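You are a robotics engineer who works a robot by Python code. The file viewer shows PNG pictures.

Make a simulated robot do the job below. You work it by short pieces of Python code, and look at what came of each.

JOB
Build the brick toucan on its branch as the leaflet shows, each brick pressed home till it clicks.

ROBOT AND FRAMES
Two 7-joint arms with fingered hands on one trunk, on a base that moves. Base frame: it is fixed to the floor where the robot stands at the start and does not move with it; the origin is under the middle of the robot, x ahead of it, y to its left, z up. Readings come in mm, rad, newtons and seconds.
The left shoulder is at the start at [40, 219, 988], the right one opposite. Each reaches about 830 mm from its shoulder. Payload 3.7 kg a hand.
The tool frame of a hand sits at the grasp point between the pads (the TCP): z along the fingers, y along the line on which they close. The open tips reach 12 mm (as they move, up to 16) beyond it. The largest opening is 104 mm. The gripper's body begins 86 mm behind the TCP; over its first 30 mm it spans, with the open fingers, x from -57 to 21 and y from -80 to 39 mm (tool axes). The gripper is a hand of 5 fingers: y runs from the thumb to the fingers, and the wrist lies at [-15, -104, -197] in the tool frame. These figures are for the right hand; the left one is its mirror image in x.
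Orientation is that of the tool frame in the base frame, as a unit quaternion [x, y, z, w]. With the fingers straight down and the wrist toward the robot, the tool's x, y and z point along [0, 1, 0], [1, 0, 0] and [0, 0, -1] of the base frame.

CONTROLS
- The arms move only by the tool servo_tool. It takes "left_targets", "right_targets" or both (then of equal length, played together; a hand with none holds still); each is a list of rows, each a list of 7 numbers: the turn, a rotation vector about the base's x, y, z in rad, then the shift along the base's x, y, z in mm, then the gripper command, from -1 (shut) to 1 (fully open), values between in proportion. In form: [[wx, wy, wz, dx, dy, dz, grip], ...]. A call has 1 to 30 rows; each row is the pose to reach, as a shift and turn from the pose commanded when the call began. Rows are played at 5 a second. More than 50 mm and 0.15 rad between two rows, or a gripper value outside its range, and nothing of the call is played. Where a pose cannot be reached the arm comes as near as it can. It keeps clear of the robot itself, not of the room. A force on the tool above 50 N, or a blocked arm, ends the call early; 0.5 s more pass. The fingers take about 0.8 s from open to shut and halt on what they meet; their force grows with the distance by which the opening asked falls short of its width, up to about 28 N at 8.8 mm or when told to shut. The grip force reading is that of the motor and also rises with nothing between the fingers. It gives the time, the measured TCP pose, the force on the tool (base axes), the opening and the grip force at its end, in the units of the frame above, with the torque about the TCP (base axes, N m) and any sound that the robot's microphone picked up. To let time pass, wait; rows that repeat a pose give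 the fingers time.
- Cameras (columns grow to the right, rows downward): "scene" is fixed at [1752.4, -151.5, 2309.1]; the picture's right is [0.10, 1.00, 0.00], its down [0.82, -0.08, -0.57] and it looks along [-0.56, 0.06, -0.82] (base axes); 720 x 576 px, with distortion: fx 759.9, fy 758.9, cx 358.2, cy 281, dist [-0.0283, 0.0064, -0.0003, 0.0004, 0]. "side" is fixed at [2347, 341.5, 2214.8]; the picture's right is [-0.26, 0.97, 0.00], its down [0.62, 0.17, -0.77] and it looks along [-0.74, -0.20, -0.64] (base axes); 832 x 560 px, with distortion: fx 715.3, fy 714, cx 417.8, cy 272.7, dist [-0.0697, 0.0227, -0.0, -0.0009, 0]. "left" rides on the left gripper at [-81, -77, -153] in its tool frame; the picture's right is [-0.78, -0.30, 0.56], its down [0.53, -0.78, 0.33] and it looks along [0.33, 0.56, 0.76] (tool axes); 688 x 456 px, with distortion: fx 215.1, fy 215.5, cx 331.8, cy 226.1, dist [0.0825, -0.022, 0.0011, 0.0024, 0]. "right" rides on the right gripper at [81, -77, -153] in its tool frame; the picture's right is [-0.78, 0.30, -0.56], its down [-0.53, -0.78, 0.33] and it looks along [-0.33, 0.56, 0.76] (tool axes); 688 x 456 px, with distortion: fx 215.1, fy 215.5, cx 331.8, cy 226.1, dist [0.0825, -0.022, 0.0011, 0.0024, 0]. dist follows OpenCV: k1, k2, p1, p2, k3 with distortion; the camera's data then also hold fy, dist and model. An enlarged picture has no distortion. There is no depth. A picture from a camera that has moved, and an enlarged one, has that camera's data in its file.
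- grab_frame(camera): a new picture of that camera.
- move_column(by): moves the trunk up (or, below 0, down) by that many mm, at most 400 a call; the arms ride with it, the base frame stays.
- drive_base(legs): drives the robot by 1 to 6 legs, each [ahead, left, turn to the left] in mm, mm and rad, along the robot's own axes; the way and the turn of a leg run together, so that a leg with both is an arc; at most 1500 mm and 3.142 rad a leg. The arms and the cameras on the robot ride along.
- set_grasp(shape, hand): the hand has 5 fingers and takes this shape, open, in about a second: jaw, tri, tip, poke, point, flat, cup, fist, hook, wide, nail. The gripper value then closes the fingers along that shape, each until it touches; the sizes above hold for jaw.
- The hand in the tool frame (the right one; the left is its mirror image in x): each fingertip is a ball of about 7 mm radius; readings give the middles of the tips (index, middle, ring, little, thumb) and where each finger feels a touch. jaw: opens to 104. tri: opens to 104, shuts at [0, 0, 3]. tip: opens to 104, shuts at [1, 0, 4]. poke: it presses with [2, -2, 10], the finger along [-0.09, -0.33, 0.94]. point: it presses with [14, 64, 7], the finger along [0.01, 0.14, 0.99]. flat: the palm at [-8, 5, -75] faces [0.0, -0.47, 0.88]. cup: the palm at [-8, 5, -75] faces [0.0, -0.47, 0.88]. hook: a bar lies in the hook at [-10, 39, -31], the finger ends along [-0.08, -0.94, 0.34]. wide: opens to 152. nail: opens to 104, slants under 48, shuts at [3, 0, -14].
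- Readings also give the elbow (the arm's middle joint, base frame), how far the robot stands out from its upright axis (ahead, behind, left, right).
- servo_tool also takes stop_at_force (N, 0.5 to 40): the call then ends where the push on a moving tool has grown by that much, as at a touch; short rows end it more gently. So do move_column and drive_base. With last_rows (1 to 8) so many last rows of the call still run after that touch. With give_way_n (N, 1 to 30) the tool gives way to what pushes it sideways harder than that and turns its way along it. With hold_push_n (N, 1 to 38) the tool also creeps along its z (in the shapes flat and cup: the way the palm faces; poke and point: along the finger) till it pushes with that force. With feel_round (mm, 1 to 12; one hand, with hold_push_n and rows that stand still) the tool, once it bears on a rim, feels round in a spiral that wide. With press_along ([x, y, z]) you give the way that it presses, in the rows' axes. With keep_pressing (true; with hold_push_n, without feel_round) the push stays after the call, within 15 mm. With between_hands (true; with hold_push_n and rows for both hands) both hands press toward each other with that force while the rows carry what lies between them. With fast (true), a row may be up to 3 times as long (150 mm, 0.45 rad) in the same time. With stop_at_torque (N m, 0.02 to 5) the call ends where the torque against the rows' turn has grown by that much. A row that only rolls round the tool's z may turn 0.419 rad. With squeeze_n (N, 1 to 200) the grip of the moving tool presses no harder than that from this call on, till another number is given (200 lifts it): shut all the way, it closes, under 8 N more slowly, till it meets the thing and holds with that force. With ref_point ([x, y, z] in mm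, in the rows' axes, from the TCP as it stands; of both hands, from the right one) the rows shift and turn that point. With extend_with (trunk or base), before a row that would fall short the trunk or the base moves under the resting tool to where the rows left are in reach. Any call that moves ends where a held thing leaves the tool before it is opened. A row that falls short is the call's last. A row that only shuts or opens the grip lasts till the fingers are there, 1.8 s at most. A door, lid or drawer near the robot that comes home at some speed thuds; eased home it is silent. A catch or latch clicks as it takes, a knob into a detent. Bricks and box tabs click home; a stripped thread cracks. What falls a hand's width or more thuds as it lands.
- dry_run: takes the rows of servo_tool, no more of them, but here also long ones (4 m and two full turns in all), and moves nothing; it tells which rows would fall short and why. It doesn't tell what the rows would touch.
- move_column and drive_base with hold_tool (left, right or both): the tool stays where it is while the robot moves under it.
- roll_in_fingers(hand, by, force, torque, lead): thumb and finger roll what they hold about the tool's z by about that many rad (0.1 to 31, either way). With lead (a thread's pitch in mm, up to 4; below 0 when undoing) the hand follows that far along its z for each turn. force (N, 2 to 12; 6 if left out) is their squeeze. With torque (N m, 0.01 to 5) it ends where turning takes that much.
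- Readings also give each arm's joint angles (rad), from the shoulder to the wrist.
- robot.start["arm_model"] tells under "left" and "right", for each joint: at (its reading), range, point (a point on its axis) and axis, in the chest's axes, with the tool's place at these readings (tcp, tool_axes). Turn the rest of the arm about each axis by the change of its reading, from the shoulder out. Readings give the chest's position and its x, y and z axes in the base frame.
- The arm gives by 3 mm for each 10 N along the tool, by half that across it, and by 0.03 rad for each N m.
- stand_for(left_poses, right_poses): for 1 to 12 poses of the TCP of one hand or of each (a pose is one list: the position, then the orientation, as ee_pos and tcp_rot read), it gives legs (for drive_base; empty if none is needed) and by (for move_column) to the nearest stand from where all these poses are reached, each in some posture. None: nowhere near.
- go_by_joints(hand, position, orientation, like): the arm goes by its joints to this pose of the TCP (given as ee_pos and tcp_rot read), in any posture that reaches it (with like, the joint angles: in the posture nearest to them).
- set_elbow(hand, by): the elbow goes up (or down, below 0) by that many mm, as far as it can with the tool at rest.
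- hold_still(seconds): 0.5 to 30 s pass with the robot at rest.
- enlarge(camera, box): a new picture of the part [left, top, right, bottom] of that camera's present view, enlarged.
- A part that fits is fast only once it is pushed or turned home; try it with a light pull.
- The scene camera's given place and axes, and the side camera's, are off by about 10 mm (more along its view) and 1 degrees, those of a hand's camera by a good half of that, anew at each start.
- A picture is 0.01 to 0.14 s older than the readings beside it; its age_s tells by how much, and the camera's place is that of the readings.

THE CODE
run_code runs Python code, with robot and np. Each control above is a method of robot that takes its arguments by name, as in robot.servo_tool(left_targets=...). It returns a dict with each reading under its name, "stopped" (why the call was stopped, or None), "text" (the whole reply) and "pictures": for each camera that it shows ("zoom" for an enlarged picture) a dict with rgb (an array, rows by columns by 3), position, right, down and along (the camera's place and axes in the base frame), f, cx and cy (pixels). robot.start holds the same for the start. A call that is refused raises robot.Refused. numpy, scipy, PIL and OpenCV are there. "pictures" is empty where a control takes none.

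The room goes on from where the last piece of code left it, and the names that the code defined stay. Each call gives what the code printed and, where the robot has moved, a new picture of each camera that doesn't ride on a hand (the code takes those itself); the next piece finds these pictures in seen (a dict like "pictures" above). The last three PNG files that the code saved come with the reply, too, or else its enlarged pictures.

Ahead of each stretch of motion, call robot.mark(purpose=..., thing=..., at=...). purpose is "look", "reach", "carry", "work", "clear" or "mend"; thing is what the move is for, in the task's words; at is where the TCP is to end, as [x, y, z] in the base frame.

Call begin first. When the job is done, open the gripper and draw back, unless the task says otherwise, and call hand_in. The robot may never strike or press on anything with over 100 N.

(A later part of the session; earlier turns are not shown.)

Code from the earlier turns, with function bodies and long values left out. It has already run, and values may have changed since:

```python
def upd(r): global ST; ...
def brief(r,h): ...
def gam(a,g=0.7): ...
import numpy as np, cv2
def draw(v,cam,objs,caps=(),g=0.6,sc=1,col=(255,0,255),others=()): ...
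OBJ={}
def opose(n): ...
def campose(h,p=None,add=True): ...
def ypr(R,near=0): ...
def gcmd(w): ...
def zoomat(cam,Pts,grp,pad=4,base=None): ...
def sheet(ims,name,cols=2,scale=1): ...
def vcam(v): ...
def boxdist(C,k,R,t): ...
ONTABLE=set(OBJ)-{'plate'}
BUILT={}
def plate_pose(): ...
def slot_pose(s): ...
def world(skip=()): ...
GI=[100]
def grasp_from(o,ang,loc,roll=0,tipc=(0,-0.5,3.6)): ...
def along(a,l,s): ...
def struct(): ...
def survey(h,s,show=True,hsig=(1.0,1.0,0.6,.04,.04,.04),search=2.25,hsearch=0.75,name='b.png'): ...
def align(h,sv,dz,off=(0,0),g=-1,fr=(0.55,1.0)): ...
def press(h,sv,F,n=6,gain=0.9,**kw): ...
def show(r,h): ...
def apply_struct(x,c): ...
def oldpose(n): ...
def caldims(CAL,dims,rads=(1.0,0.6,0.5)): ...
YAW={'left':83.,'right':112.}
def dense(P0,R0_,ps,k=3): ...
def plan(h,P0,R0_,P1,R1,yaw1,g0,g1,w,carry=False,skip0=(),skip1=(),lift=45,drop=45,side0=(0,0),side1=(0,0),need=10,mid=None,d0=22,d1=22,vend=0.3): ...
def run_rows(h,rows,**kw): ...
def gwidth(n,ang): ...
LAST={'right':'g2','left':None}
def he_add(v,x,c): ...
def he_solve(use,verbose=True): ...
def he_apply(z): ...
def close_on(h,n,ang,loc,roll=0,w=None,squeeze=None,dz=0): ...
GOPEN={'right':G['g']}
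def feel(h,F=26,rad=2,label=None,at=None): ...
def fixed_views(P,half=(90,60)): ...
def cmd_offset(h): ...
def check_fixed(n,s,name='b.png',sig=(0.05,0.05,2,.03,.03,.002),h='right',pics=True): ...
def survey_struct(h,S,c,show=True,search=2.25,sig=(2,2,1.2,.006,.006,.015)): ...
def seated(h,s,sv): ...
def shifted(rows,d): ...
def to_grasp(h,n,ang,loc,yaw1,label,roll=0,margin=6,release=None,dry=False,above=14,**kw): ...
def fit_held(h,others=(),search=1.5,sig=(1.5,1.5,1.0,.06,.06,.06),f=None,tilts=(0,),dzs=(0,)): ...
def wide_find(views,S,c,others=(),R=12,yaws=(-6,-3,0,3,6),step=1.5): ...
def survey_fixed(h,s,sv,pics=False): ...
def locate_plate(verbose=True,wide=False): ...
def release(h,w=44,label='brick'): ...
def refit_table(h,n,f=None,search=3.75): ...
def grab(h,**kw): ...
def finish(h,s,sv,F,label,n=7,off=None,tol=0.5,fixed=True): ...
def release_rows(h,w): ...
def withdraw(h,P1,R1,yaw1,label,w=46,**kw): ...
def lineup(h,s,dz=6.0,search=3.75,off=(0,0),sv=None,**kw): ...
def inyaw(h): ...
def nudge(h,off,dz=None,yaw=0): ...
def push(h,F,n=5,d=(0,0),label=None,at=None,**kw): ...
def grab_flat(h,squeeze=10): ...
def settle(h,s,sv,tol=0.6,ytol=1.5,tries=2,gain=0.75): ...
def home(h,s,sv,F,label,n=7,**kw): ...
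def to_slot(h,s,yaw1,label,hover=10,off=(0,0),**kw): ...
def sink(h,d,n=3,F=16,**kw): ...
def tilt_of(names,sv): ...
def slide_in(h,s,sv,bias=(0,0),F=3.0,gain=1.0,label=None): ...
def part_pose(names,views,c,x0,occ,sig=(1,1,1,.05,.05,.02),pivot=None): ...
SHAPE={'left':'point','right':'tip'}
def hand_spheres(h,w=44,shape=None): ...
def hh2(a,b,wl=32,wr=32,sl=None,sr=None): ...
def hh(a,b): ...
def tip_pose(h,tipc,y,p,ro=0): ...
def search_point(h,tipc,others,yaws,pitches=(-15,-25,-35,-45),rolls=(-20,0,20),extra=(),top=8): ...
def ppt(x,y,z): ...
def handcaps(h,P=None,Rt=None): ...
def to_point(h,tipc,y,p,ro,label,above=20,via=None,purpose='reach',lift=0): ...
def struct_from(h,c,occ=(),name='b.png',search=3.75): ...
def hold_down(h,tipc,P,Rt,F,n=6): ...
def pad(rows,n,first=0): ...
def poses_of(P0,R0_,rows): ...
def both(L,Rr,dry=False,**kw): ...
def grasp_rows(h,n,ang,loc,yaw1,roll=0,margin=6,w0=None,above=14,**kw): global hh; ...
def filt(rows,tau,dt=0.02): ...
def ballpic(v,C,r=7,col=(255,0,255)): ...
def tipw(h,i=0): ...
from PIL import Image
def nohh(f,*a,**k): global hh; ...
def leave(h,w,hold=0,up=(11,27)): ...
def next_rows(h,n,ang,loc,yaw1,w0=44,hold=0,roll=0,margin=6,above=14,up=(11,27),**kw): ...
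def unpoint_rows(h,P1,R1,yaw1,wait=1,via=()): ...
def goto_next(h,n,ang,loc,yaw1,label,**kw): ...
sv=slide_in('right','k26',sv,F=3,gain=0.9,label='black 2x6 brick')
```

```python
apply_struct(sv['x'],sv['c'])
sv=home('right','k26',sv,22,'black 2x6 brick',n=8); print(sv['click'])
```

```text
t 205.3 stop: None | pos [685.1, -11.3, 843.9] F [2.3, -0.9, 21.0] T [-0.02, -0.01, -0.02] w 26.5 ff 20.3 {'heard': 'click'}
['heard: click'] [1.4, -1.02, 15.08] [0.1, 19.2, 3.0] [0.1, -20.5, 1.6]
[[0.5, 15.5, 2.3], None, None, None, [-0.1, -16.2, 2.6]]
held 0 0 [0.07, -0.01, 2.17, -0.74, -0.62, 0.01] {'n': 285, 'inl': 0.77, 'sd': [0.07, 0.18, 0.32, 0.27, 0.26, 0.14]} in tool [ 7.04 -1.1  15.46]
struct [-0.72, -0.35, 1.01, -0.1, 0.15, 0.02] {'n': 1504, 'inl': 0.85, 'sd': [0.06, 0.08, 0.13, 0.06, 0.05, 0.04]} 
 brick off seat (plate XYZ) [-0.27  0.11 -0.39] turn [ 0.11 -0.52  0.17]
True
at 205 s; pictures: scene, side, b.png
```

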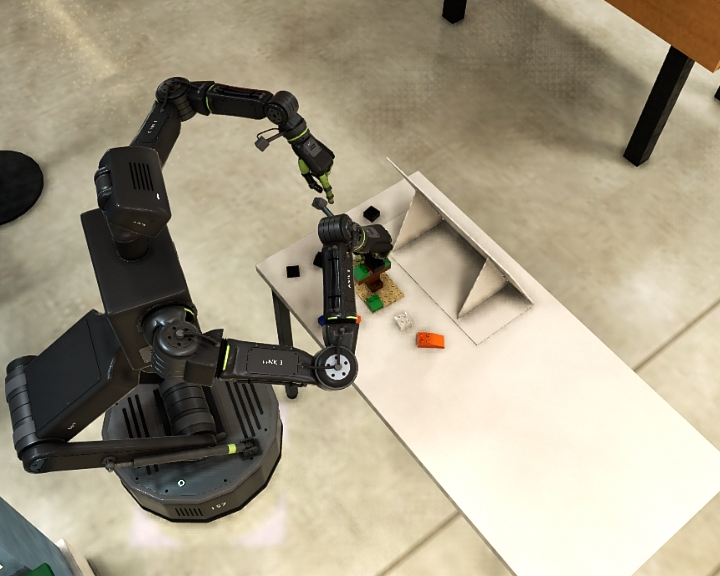

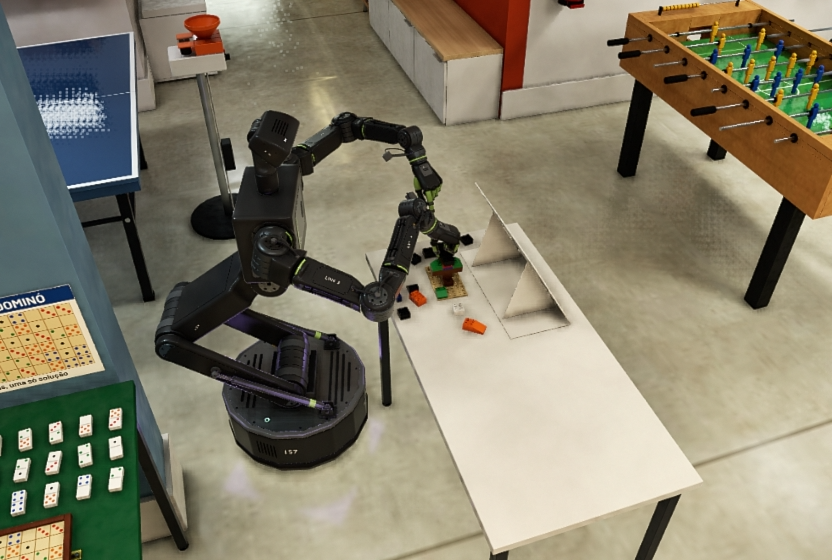

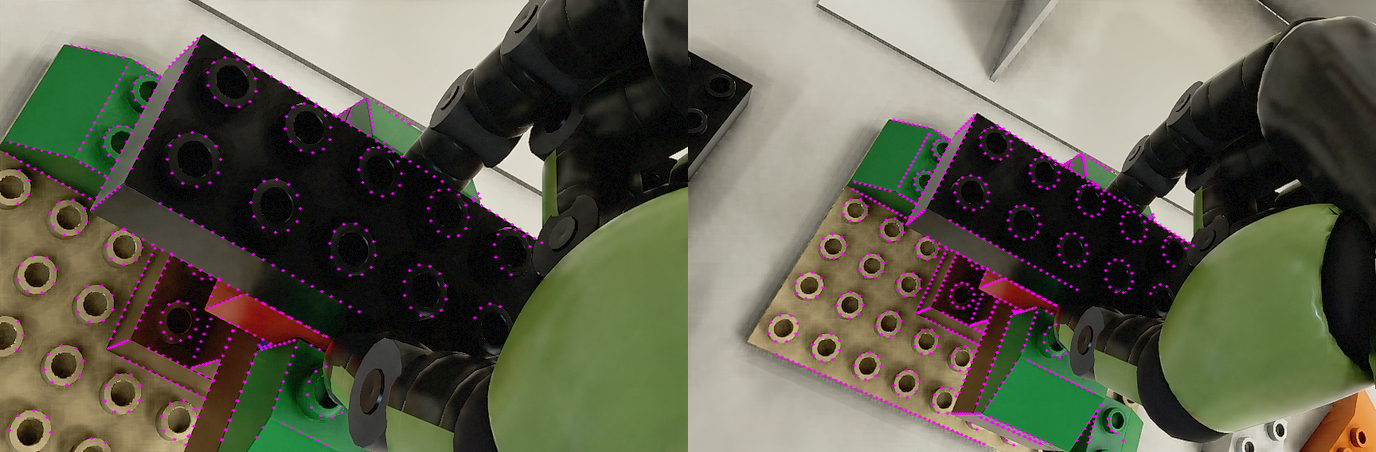

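```python
seated('right','k26',sv)
PT=np.array([14.2,63.5,0.0])
Rs,ts=slot_pose('ksT'); Pb,Rb=grasp_from((OBJ['ks2']['kind'],Rs,ts),-90,(-2.5,0,12.5),0); print(Pb,ypr(Rb,119))
tipc=ppt(25,0,128+3.4+5)
extra=[(OBJ['k24']['kind'],*slot_pose('k24'))]
search_point('right',tipc,[(Pb,Rb),(Pb+[0,0,12],Rb)],(150,165,180,195,210,225),pitches=(-25,-35,-45,-55),rolls=(-20,0,20),extra=extra,top=20)
```

```text
[651.23 -28.99 864.63] [118.8   0.    0. ]
[ 58. 180. -25.  20.  58. 132.  24.] ik 0.0 0.61 6
[ 58. 195. -25.   0.  58. 112.  25.] ik 0.0 0.53 6
[ 58. 195. -25.  20.  58. 107.  24.] ik 0.1 0.37 6
[ 58. 195. -35.   0.  58. 119.  24.] ik 0.0 0.52 6
[ 58. 210. -25. -20.  58. 103.  24.] ik 0.1 0.45 6
[ 58. 210. -25.   0.  58.  76.  25.] ik 0.1 0.28 6
[ 58. 210. -35.   0.  58.  81.  24.] ik 0.2 0.24 6
[ 58. 195. -35.  20.  58. 110.  23.] ik 0.1 0.41 6
[ 58. 210. -35. -20.  58.  96.  23.] ik 0.1 0.36 6
[ 58. 195. -25. -20.  58. 124.  23.] ik 0.0 0.68 6
[ 56. 210. -45.   0.  58.  74.  22.] ik 0.2 0.19 6
[ 56. 210. -35.  20.  58.  72.  22.] ik 1.3 0.06 6
[ 55. 195. -45.  20.  58. 111.  22.] ik 0.1 0.45 6
[ 55. 210. -45. -20.  58.  80.  22.] ik 0.2 0.25 6
[ 55. 180. -25.   0.  58. 134.  22.] ik 0.0 0.78 6
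[ 55. 195. -45.   0.  58. 111.  22.] ik 0.0 0.49 6
[ 54. 195. -35. -20.  58. 128.  22.] ik 0.0 0.61 6
[ 54. 210. -45.  20.  58.  74.  21.] ik 0.4 0.12 6
[ 53. 180. -35.  20.  58. 141.  21.] ik 0.0 0.68 6
[ 53. 210. -55.   0.  58.  67.  21.] ik 0.5 0.12 6
at 205 s; pictures: none, as the robot has not moved
```

```python
def park_rows(h,P1,R1,yaw1,w0=44,hold=0,up=(11,27),g1=None,**kw):
    P0,R0_=campose(h); pre,co=leave(h,w0,hold,up); z=up[-1]; kw.setdefault('lift',24); kw.setdefault('d0',10)
    rows,ps=nohh(plan,h,P0+[0,0,z],R0_,np.array(P1,float),R1,yaw1,gcmd(w0),gcmd(w0) if g1 is None else g1,w0,skip0=(LAST[h],),drop=0,d1=1,**kw)
    return pre+shifted(rows,np.array([0,0,z])-co)
tipR=ppt(25,0,128+3.4+5); yR=190; Pp,Rp_=tip_pose('right',tipR,yR,-28); PWR=Pp+np.array([np.cos(np.radians(10)),np.sin(np.radians(10)),0])*110+[0,0,45]; print(Pp,PWR)
Rr=park_rows('right',PWR,Rp_,yR)
SHAPE['left']='tip'; GOPEN['left']=1; LAST['left']='g2'
L,Pg,done=grasp_rows('left','k24',-90,(0,0,14),30,lift=0,d0=1)
L=pad(L,len(L)+7,7)
both(L,Rr,dry=True)
```

```text
[766.    28.26 846.32] [874.33  47.36 891.32]
plan rows 12 extra 0 clear [28, 32, 34, 38, 45, 54, 64, 77, 92, 107, 112, 110] leaf 104 other hand 999
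k24 yaw 30.2 finger room 23.8
plan rows 6 extra 0 clear [93, 68, 48, 31, 28, 28] leaf 97 other hand 999
rows 17 hands apart [145, 146, 147, 151, 159, 178, 211, 220, 207, 189, 181, 191, 210, 227, 244, 259, 269]
every row is in reach
at 205 s; pictures: scene, side
```

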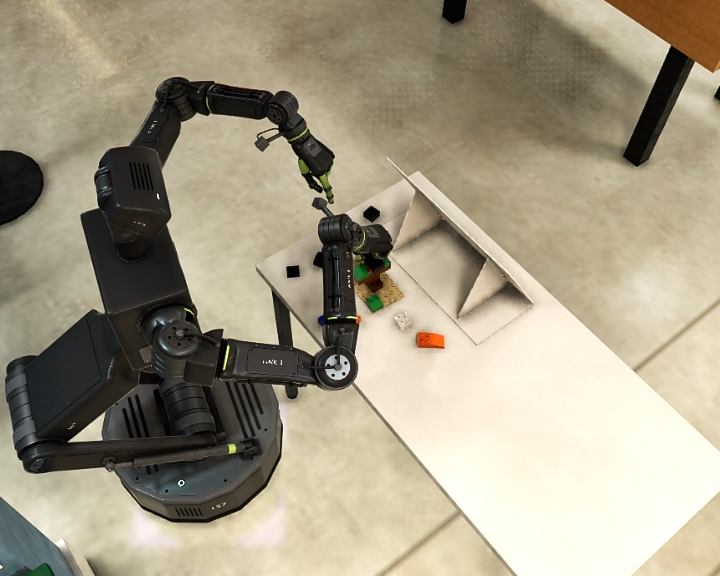

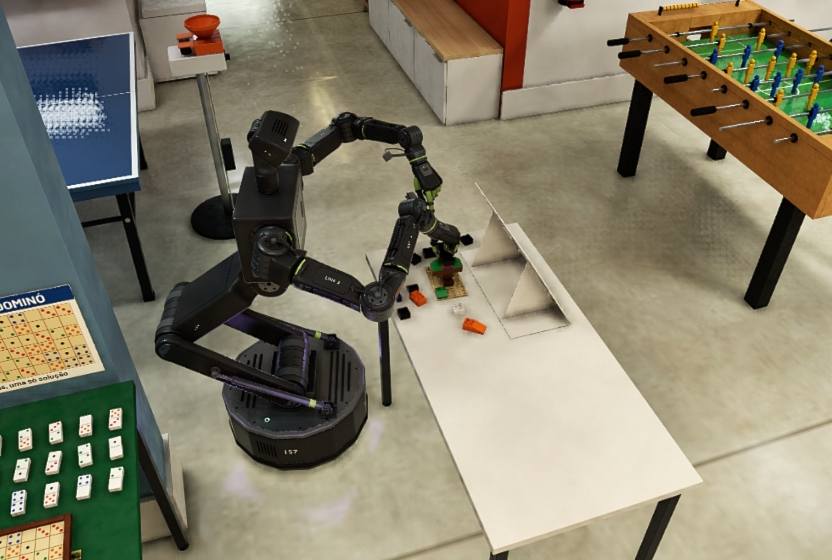

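```python
robot.mark(purpose='reach',thing='black 2x4 brick',at=[float(x) for x in Pg])
r=upd(robot.set_grasp(shape='tip',hand='left')); brief(r,'left'); brief(r,'right')
Rr=park_rows('right',PWR,Rp_,yR)
L,Pg,done=grasp_rows('left','k24',-90,(0,0,14),30,lift=0,d0=1); L=shifted(L,-cmd_offset('left').mean(0)*0.5); L=[[0,0,0,0,0,0,1]]*(len(Rr)-len(L)-2)+L
r=both(L,Rr); done(); YAW['right']=yR; GOPEN['right']=gcmd(44); print(r.get('heard'))
FV=locate_plate()
sheet([draw(v,vcam(v),struct(),v['caps'])[:563] for v in FV],'a.png')
```

```text
t 206.2 stop: None | pos [467.5, -132.5, 861.3] F [-0.9, 0.0, -0.1] T [-0.04, -0.01, 0.0] w 91.8 ff 0.0 {}
t 206.2 stop: None | pos [685.1, -11.2, 843.9] F [2.0, -1.5, 21.8] T [-0.05, 0.0, -0.03] w 26.5 ff 19.8 {}
plan rows 12 extra 0 clear [28, 32, 34, 38, 45, 54, 64, 77, 92, 107, 112, 110] leaf 104 other hand 999
k24 yaw 30.2 finger room 23.8
plan rows 6 extra 0 clear [93, 68, 48, 31, 28, 28] leaf 97 other hand 999
rows 17 hands apart [145, 146, 147, 151, 159, 178, 212, 238, 253, 250, 237, 219, 211, 224, 245, 260, 270]
every row is in reach
t 216.9 stop: None | pos [572.5, -75.3, 772.1] F [0.7, -0.7, 0.4] T [0.02, 0.01, -0.02] w 41.2 ff 0.1 {}
t 216.9 stop: None | pos [874.7, 46.7, 890.9] F [0.2, 0.5, 0.4] T [0.0, 0.01, 0.04] w 45.8 ff 0.1 {}
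None
plate [1.56, 1.01, -0.08, -0.06, -0.07, -0.07] {'n': 2963, 'inl': 0.78, 'sd': [0.09, 0.03, 0.11, 0.03, 0.04, 0.03]} -> [692.91  -6.5 ] 28.73
at 217 s; pictures: scene, side, a.png
```

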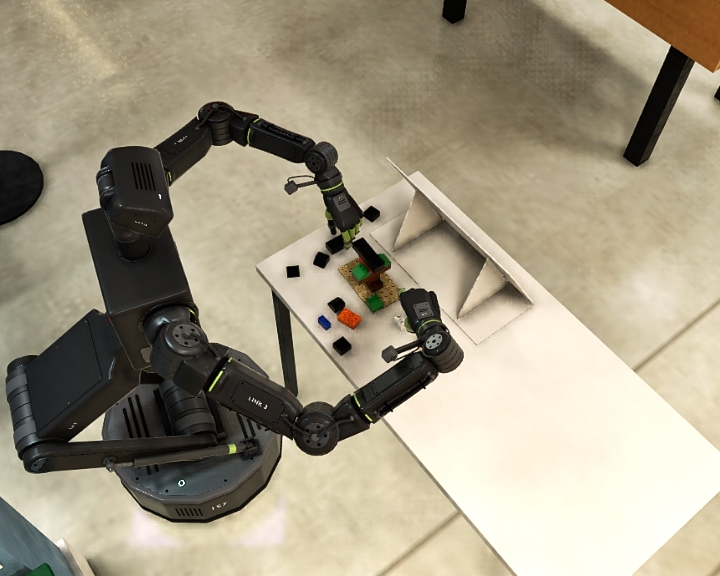

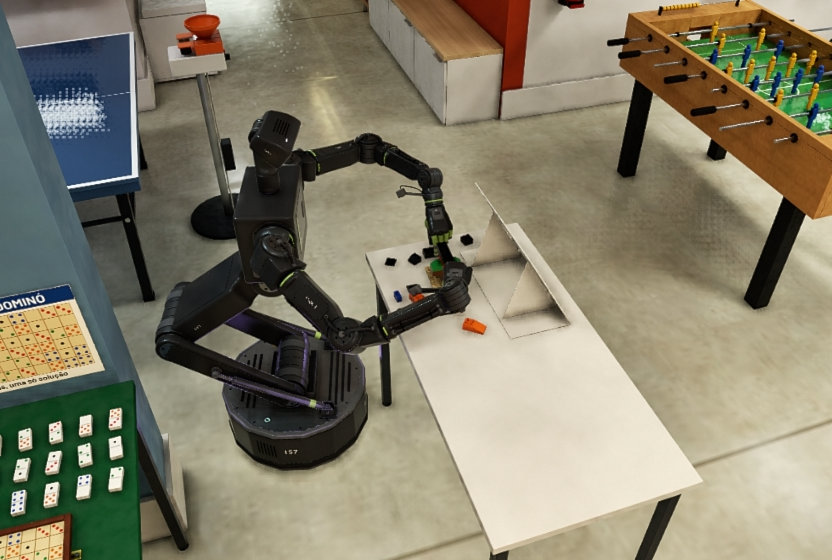

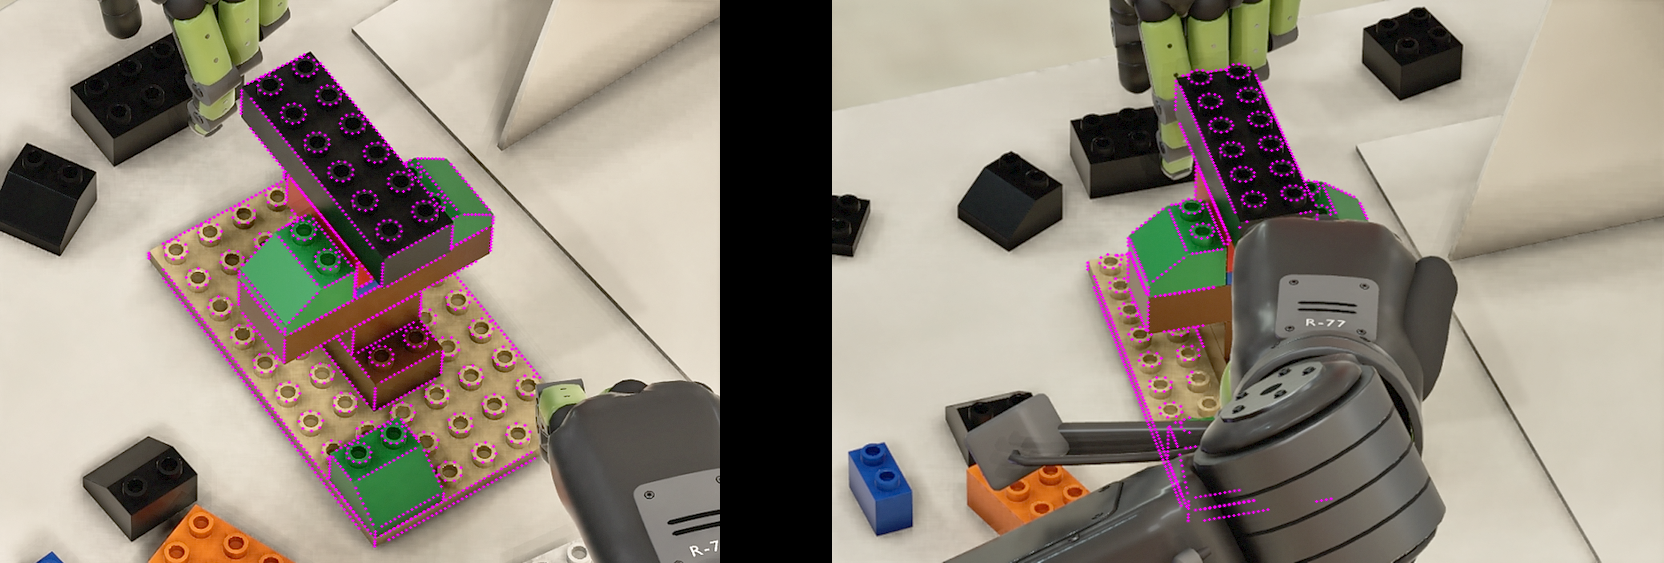

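```python
v,o=grab('left',squeeze=22); print(inyaw('left'))
v,o=fit_held('left',sig=(1.5,1.5,0.7,.03,.03,.06),others=world(),search=1.5); print(inyaw('left'))
sheet([draw(v,vcam(v),[o],v['caps'],g=0.45)],'a.png',cols=1)
```

```text
k24 on table [-3.21, -1.85, 0.05, 0.03, -0.02, 0.12] {'n': 236, 'inl': 0.81, 'sd': [0.08, 0.13, 0.25, 0.11, 0.11, 0.13]}
to go (tool axes) [ 0.64 -4.45 14.72]
t 219.0 stop: None | pos [568.7, -77.9, 757.1] F [0.2, -0.7, -0.1] T [0.0, 0.0, 0.04] w 25.5 ff 21.8 {}
grasp error (tool axes) [0.2  0.9  0.92] [-2.6, 18.6, 4.6] [0.6, -21.2, 3.2] [[-3.1, 15.5, 4.3], None, None, None, [-0.1, -16.1, 2.9]]
held 0 0 [-0.34, -0.07, 0.07, -0.43, 0.02, -2.72] {'n': 176, 'inl': 0.75, 'sd': [0.11, 0.19, 0.33, 0.28, 0.31, 0.17]} in tool [-0.13 -1.73 16.6 ]
2.71
held 0 0 [-0.01, -0.03, 0.05, -0.02, 0.0, -0.01] {'n': 169, 'inl': 0.81, 'sd': [0.12, 0.21, 0.37, 0.28, 0.33, 0.17]} in tool [-0.15 -1.76 16.55]
2.72
at 219 s; pictures: scene, side, a.png
```

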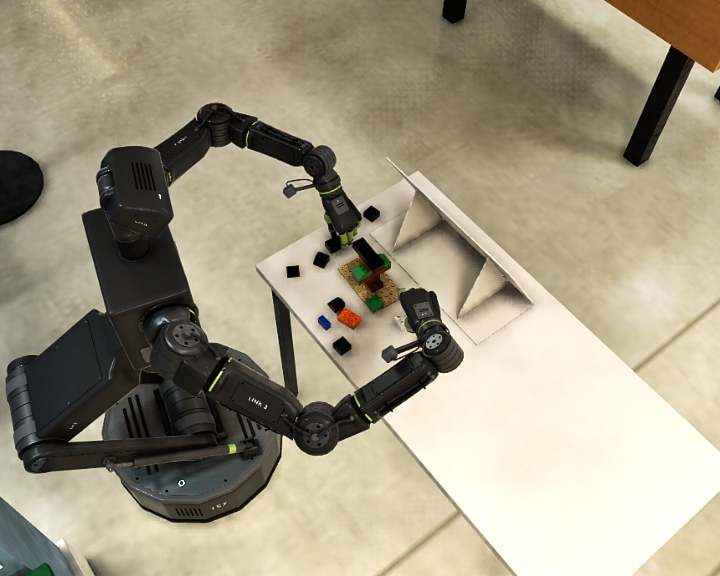

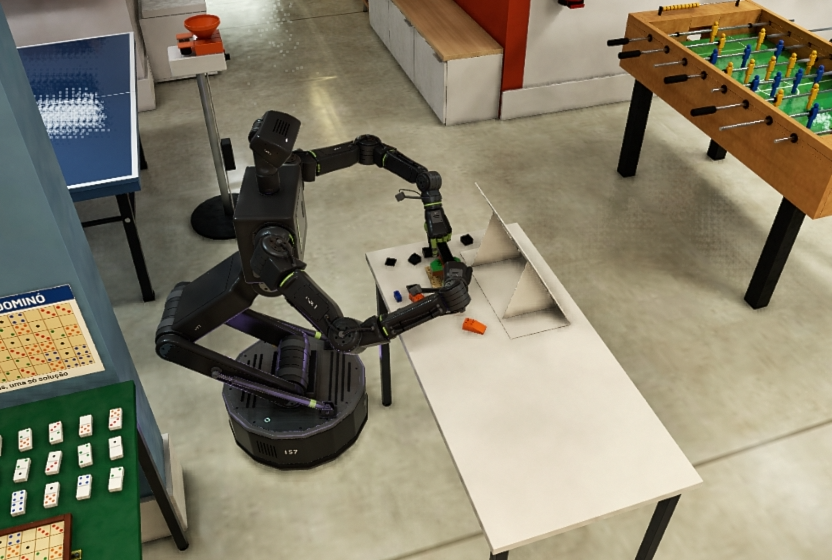

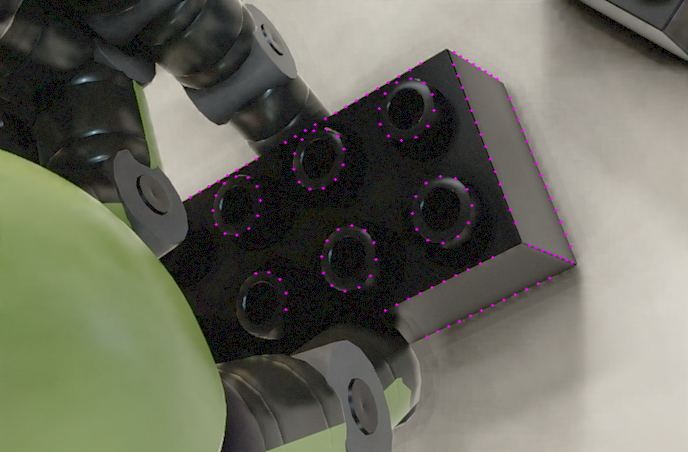

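```python
to_slot('left','k24',119,'black 2x4 brick',hover=13,lift=150,drop=36,need=18,d0=30)
v,o=fit_held('left',sig=(1.5,1.5,1.0,.06,.06,.1),others=struct(),search=1.5); print(inyaw('left'))
sv=survey('left','k24',search=4.5,hsearch=0.75)
```

```text
seat tool [691.98  -5.03 865.08] [121.45  -0.09   0.45] finger room at seat 2.5
plan rows 15 extra 0 clear [21, 36, 44, 46, 49, 42, 36, 35, 39, 41, 41, 41, 37, 21, 9] leaf 75 other hand 95
t 222.5 stop: None | pos [693.1, -5.0, 877.9] F [0.5, 0.4, -0.2] T [-0.02, -0.01, 0.01] w 22.1 ff 22.2 {}
[1.836, 0.04, -1.632, 1.401, 1.194, -1.59, 1.583] None
held 0 0 [-0.88, -0.42, -0.29, -0.75, 0.31, 1.95] {'n': 198, 'inl': 0.76, 'sd': [0.23, 0.12, 0.38, 0.38, 0.29, 0.17]} in tool [ 0.9  -1.77 16.84]
0.78
held 0 0 [-0.03, -0.0, -0.04, 0.22, 0.12, -0.02] {'n': 182, 'inl': 0.77, 'sd': [0.21, 0.11, 0.35, 0.4, 0.31, 0.18]} in tool [ 0.92 -1.7  16.89]
struct [-2.53, -2.04, -1.16, -0.34, -0.12, 0.08] {'n': 2049, 'inl': 0.77, 'sd': [0.06, 0.04, 0.11, 0.03, 0.03, 0.03]} 
 brick off seat (plate XYZ) [ 0.79  0.78 12.33] turn [-0.15  1.    1.77]
at 222 s; pictures: scene, side, b.png
```

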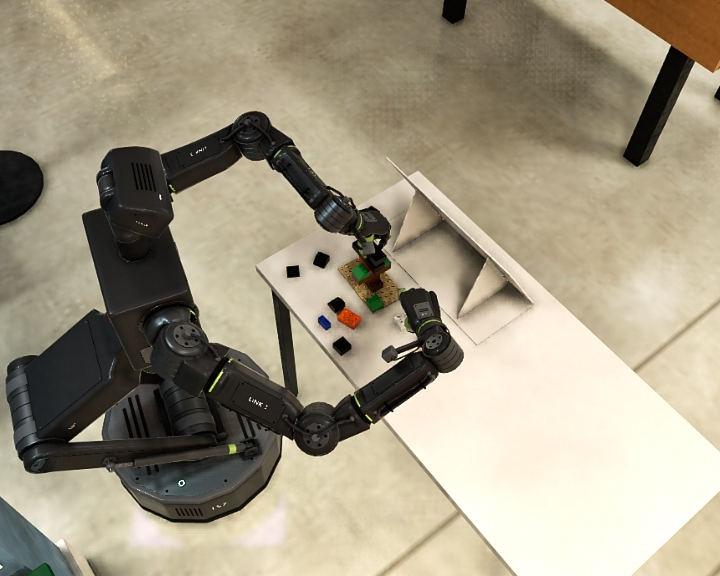

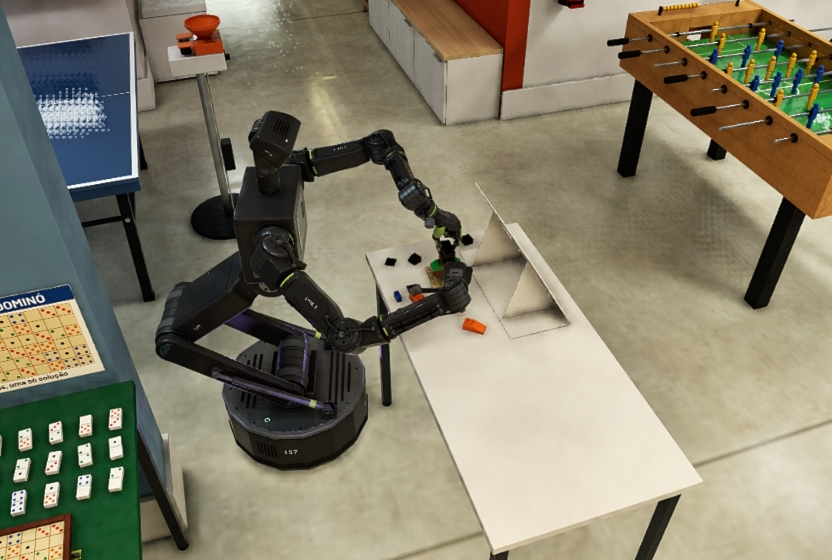

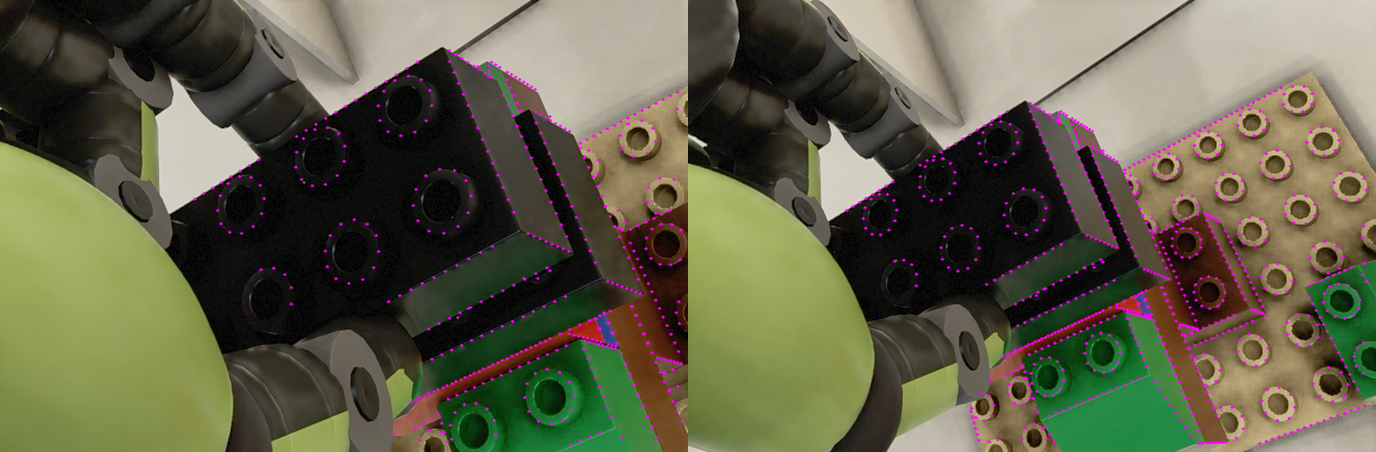

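```python
sv=lineup('left','k24',dz=6.0,sv=sv); print(inyaw('left'))
```

```text
t 223.2 stop: None | pos [692.1, -4.8, 870.8] F [-0.1, -0.7, 0.2] T [-0.02, 0.0, -0.02] w 22.1 ff 22.1 {}
held 0 0 [-0.03, -0.04, 0.05, 0.11, 0.05, -0.09] {'n': 177, 'inl': 0.81, 'sd': [0.21, 0.13, 0.36, 0.35, 0.3, 0.19]} in tool [ 0.96 -1.69 16.85]
struct [0.24, 1.73, 0.07, -0.19, -0.15, -0.06] {'n': 2039, 'inl': 0.78, 'sd': [0.06, 0.04, 0.11, 0.03, 0.03, 0.03]} 
 brick off seat (plate XYZ) [0.07 0.3  5.95] turn [ 0.1   0.02 -0.04]
0.89
at 223 s; pictures: scene, side, b.png
```

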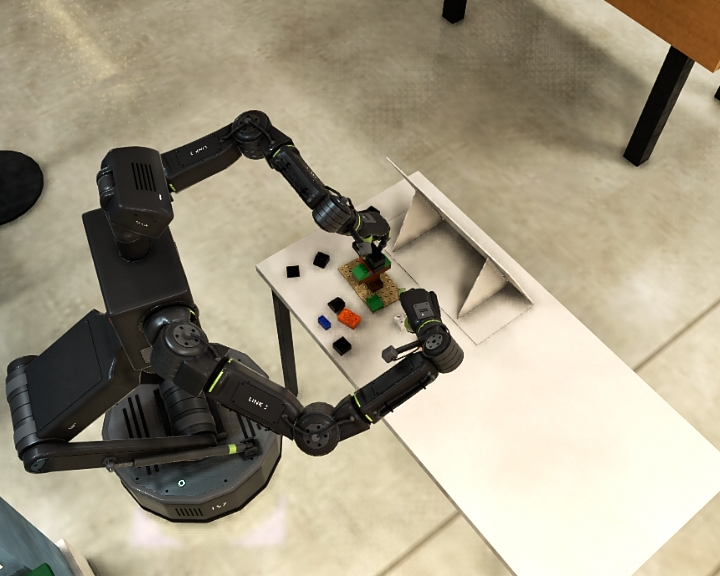

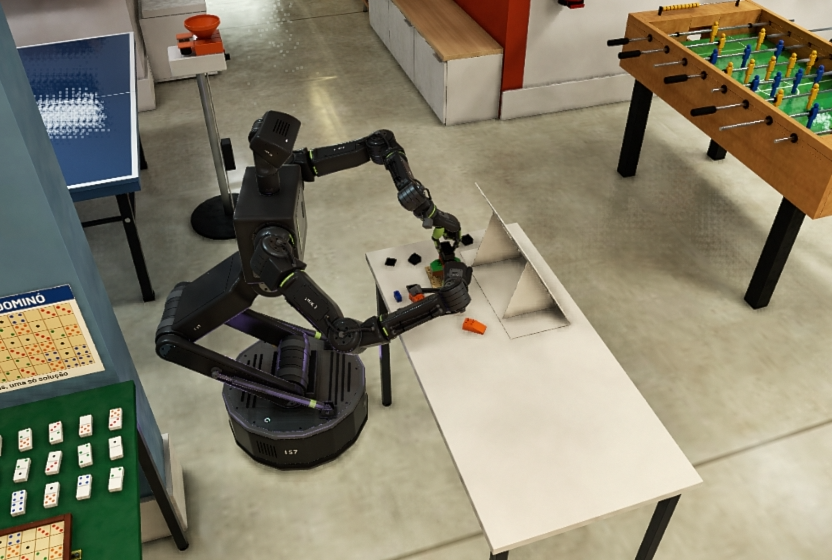

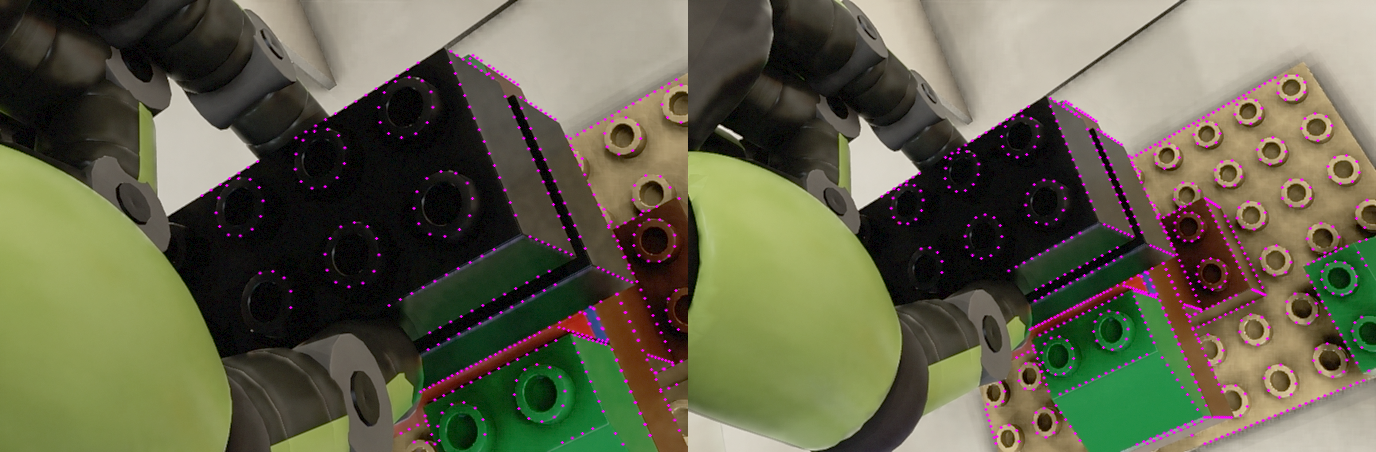

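```python
apply_struct(sv['x'],sv['c'])
sv=slide_in('left','k24',sv,F=3.5,gain=0.8,label='black 2x4 brick')
```

```text
t 224.2 stop: None | pos [691.3, -5.7, 868.6] F [1.0, -0.1, 3.2] T [-0.03, -0.06, 0.01] w 22.1 ff 22.2 {}
[] None [-0.6, 18.7, 3.9] [0.6, -21.2, 3.2]
held 0 0 [-0.07, 0.15, 0.05, -0.48, -0.23, 0.18] {'n': 196, 'inl': 0.69, 'sd': [0.27, 0.16, 0.46, 0.44, 0.32, 0.18]} in tool [ 0.96 -1.66 16.78]
struct [0.32, 0.93, -0.14, -0.23, -0.13, -0.24] {'n': 2009, 'inl': 0.79, 'sd': [0.06, 0.04, 0.11, 0.03, 0.03, 0.03]} 
 brick off seat (plate XYZ) [-0.21  0.13  3.13] turn [-0.35 -0.03  0.39]
at 224 s; pictures: scene, side, b.png
```

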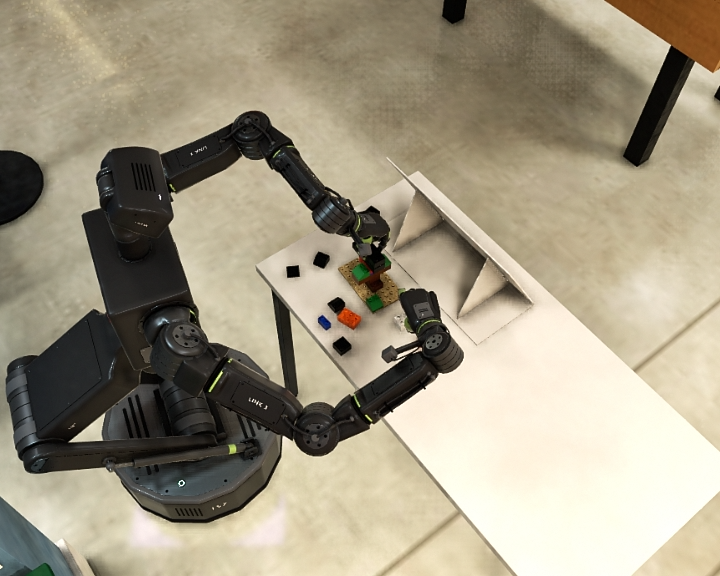

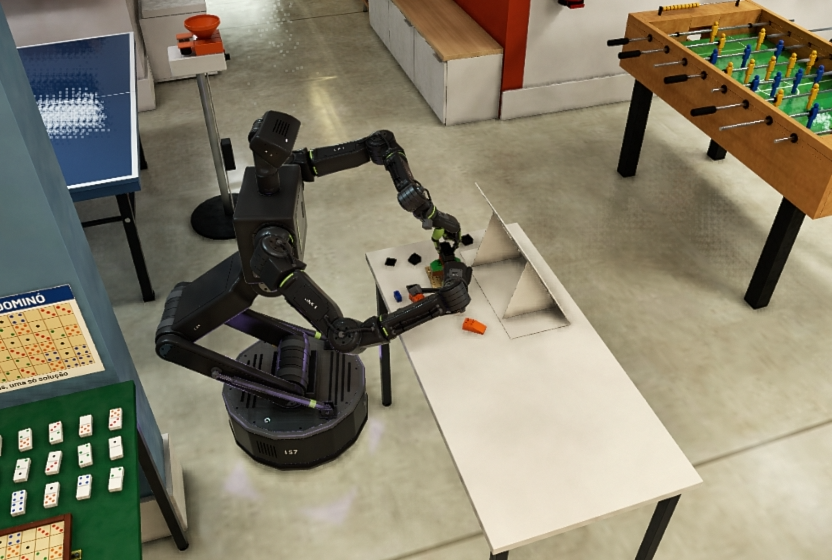

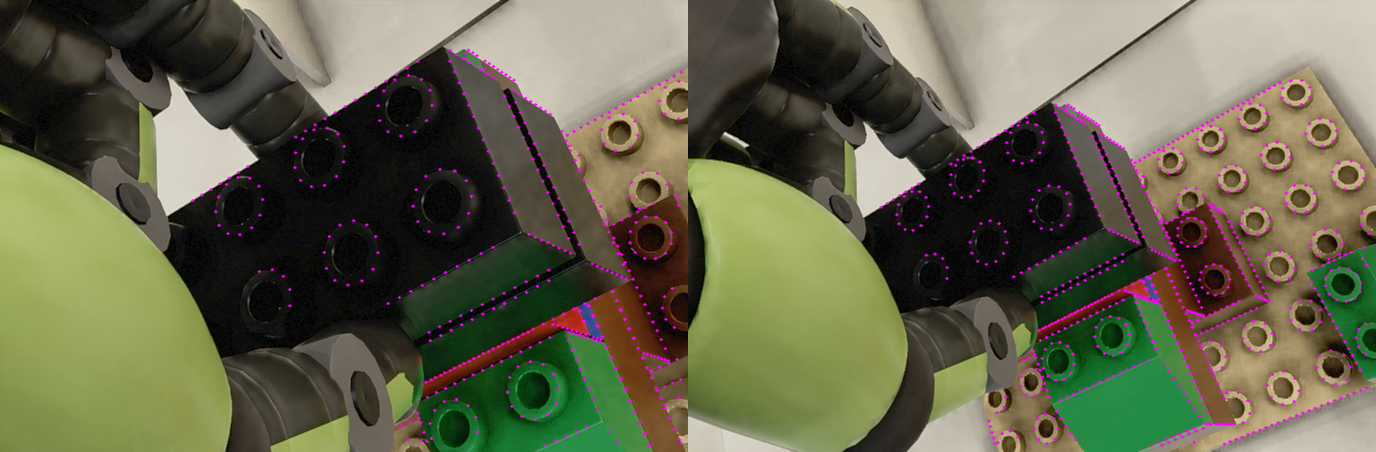

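```python
apply_struct(sv['x'],sv['c'])
sv=home('left','k24',sv,27,'black 2x4 brick',n=9,squeeze_n=27); print(sv['click'])
```

```text
t 226.5 stop: None | pos [692.3, -4.5, 858.2] F [-1.2, -0.2, 19.2] T [-0.02, -0.05, 0.01] w 24.1 ff 26.6 {'heard': 'click'}
['heard: click'] [-0.74, -1.73, 19.4] [-0.6, 18.7, 2.9] [0.3, -22.0, 2.7]
[[-1.7, 14.0, 2.7], None, None, None, [-0.6, -17.0, 2.8]]
held 0 0 [-0.04, -0.74, 6.75, 0.4, 0.78, -0.24] {'n': 153, 'inl': 0.58, 'sd': [0.37, 0.22, 0.62, 0.48, 0.36, 0.22]} in tool [ 1.42 -2.02 10.03]
struct [0.4, 0.93, -0.46, -0.16, -0.05, 0.09] {'n': 1930, 'inl': 0.77, 'sd': [0.07, 0.04, 0.12, 0.03, 0.04, 0.03]} 
 brick off seat (plate XYZ) [-0.58  0.81 -1.21] turn [0.86 0.13 0.27]
True
at 227 s; pictures: scene, side, b.png
```

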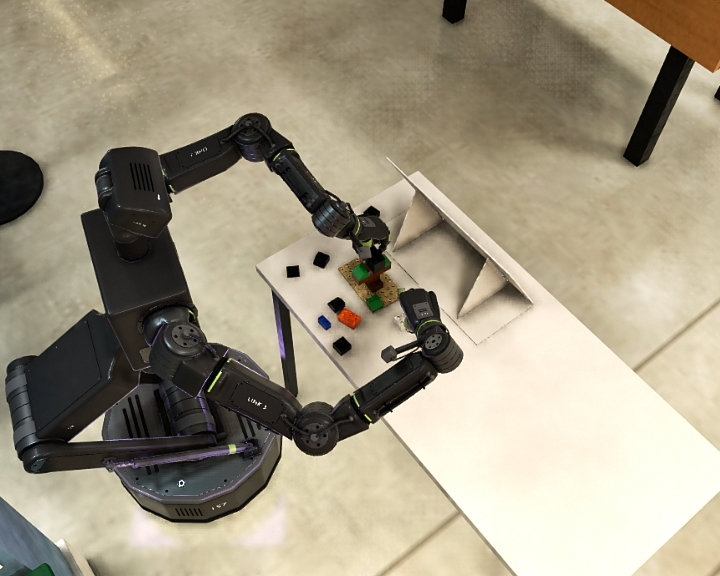

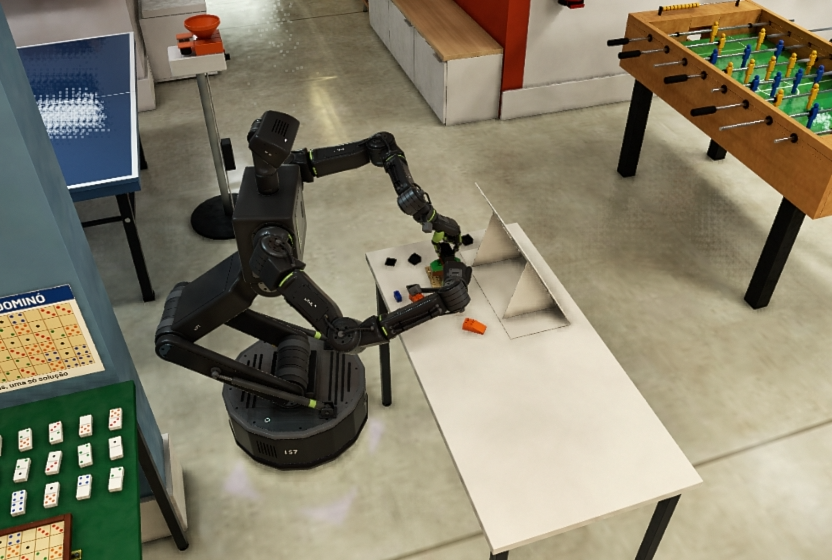

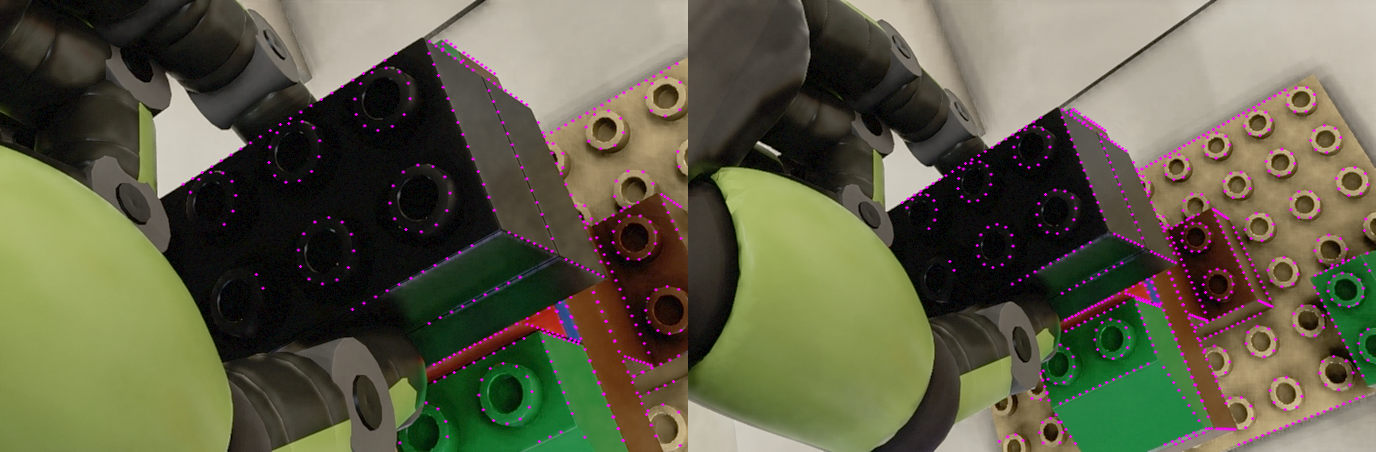

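```python
def look(cam,c,half,g=0.45,pad_=2):
    GI[0]+=1; h=np.array(half,float); Rp=plate_pose()[1]
    v=zoomat(cam,np.array([c+Rp@(h*[a,b,d]) for a in(-1,1) for b in(-1,1) for d in(-1,1)]),GI[0],pad_); return gam(np.asarray(v['p']['rgb']),g)
def save(ims,name):
    H=min(i.shape[0] for i in ims); Image.fromarray(np.hstack([i[:H] for i in ims])).save(name)
save([look('left',ppt(28,-10,108),(14,14,8)),look('right',ppt(0,0,100),(50,20,35))],'c.png')
```

```text
at 227 s; pictures: c.png
```

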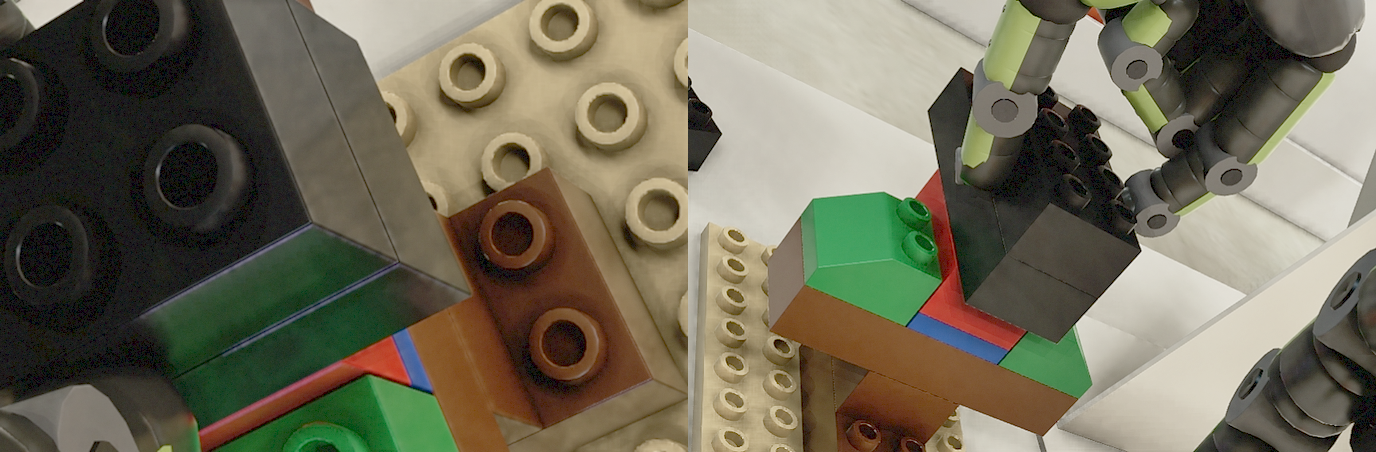

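```python
seated('left','k24',sv); FV=locate_plate()
Pg,Rg=grasp_from(opose('ks2'),-90,(-2.5,0,12.5),0)
C,r_=hand_spheres('left',44); Cw=C@Rg.T+Pg
for nm,o in [(n,opose(n)) for n in ONTABLE if n!='ks2']+[('plate',plate_pose())]+[(n,(OBJ[n]['kind'],*slot_pose(s))) for n,s in BUILT.items()]:
    d=boxdist(Cw,*o)-r_
    if d.min()<30: print(nm,d.min().round(1),C[d.argmin()])
print(np.c_[C,r_][:16])
rows,Pg,done=next_rows('left','ks2',-90,(-2.5,0,12.5),122,up=(12,30),side0=(20,-36),need=9)
print(np.array(rows)[:,3:])
print([int(hh(p,campose('right'))) for p in poses_of(*campose('left'),rows)])
```

```text
plate [0.83, 0.31, -0.26, -0.07, -0.03, -0.05] {'n': 2425, 'inl': 0.69, 'sd': [0.1, 0.04, 0.12, 0.03, 0.04, 0.04]} -> [693.    -6.36] 28.54
b12 9.7 [ -0. -36. -20.]
o23 24.2 [-1. 29.  3.]
plate 24.7 [-1. 29.  3.]
n26 13.0 [ -3.  38. -42.]
g4 13.7 [ -3.  38. -42.]
[[ -1.   29.    3.    7.5]
 [ -0.  -29.    3.    7.5]
 [ -2.   35.  -18.    9. ]
 [ -3.   38.  -42.   10. ]
 [ -4.   31.  -65.   11. ]
 [ -0.  -36.  -20.   10. ]
 [ -0.  -44.  -50.   15. ]
 [ -0.  -45.  -75.   20. ]
 [ 10.   -4.  -43.    8. ]
 [ 10.   14.  -38.    9. ]
 [ 11.   34.  -50.   10. ]
 [ 27.   -8.  -50.    8. ]
 [ 27.   12.  -46.    9. ]
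 [ 29.   29.  -57.   10. ]
 [ 38.   -9.  -55.    8. ]
 [ 42.    8.  -55.    9. ]]
ks2 yaw 122.6 finger room 9.9
plan rows 7 extra 10 clear [17, 16, 19, 13, 16, 13, 13] leaf 105 other hand 999
[[  0.     0.     7.58  -1.  ]
 [ -0.     0.97  10.83  -0.15]
 [ -0.     0.97  11.83  -0.15]
 [ -0.     0.97  22.83  -0.15]
 [ -0.     0.97  40.83  -0.15]
 [  8.65 -13.64  53.68  -0.16]
 [ 25.51 -39.83  52.97  -0.16]
 [ 42.51 -61.82  25.52  -0.16]
 [ 56.67 -79.28  -6.53  -0.16]
 [ 64.81 -89.32 -37.48  -0.17]
 [ 65.47 -90.13 -61.49  -0.17]
 [ 65.47 -90.13 -75.97  -0.17]]
[92, 93, 93, 100, 111, 121, 129, 125, 124, 126, 127, 127]
at 227 s; pictures: scene, side, 1004_zoom.png, 1005_zoom.png
```

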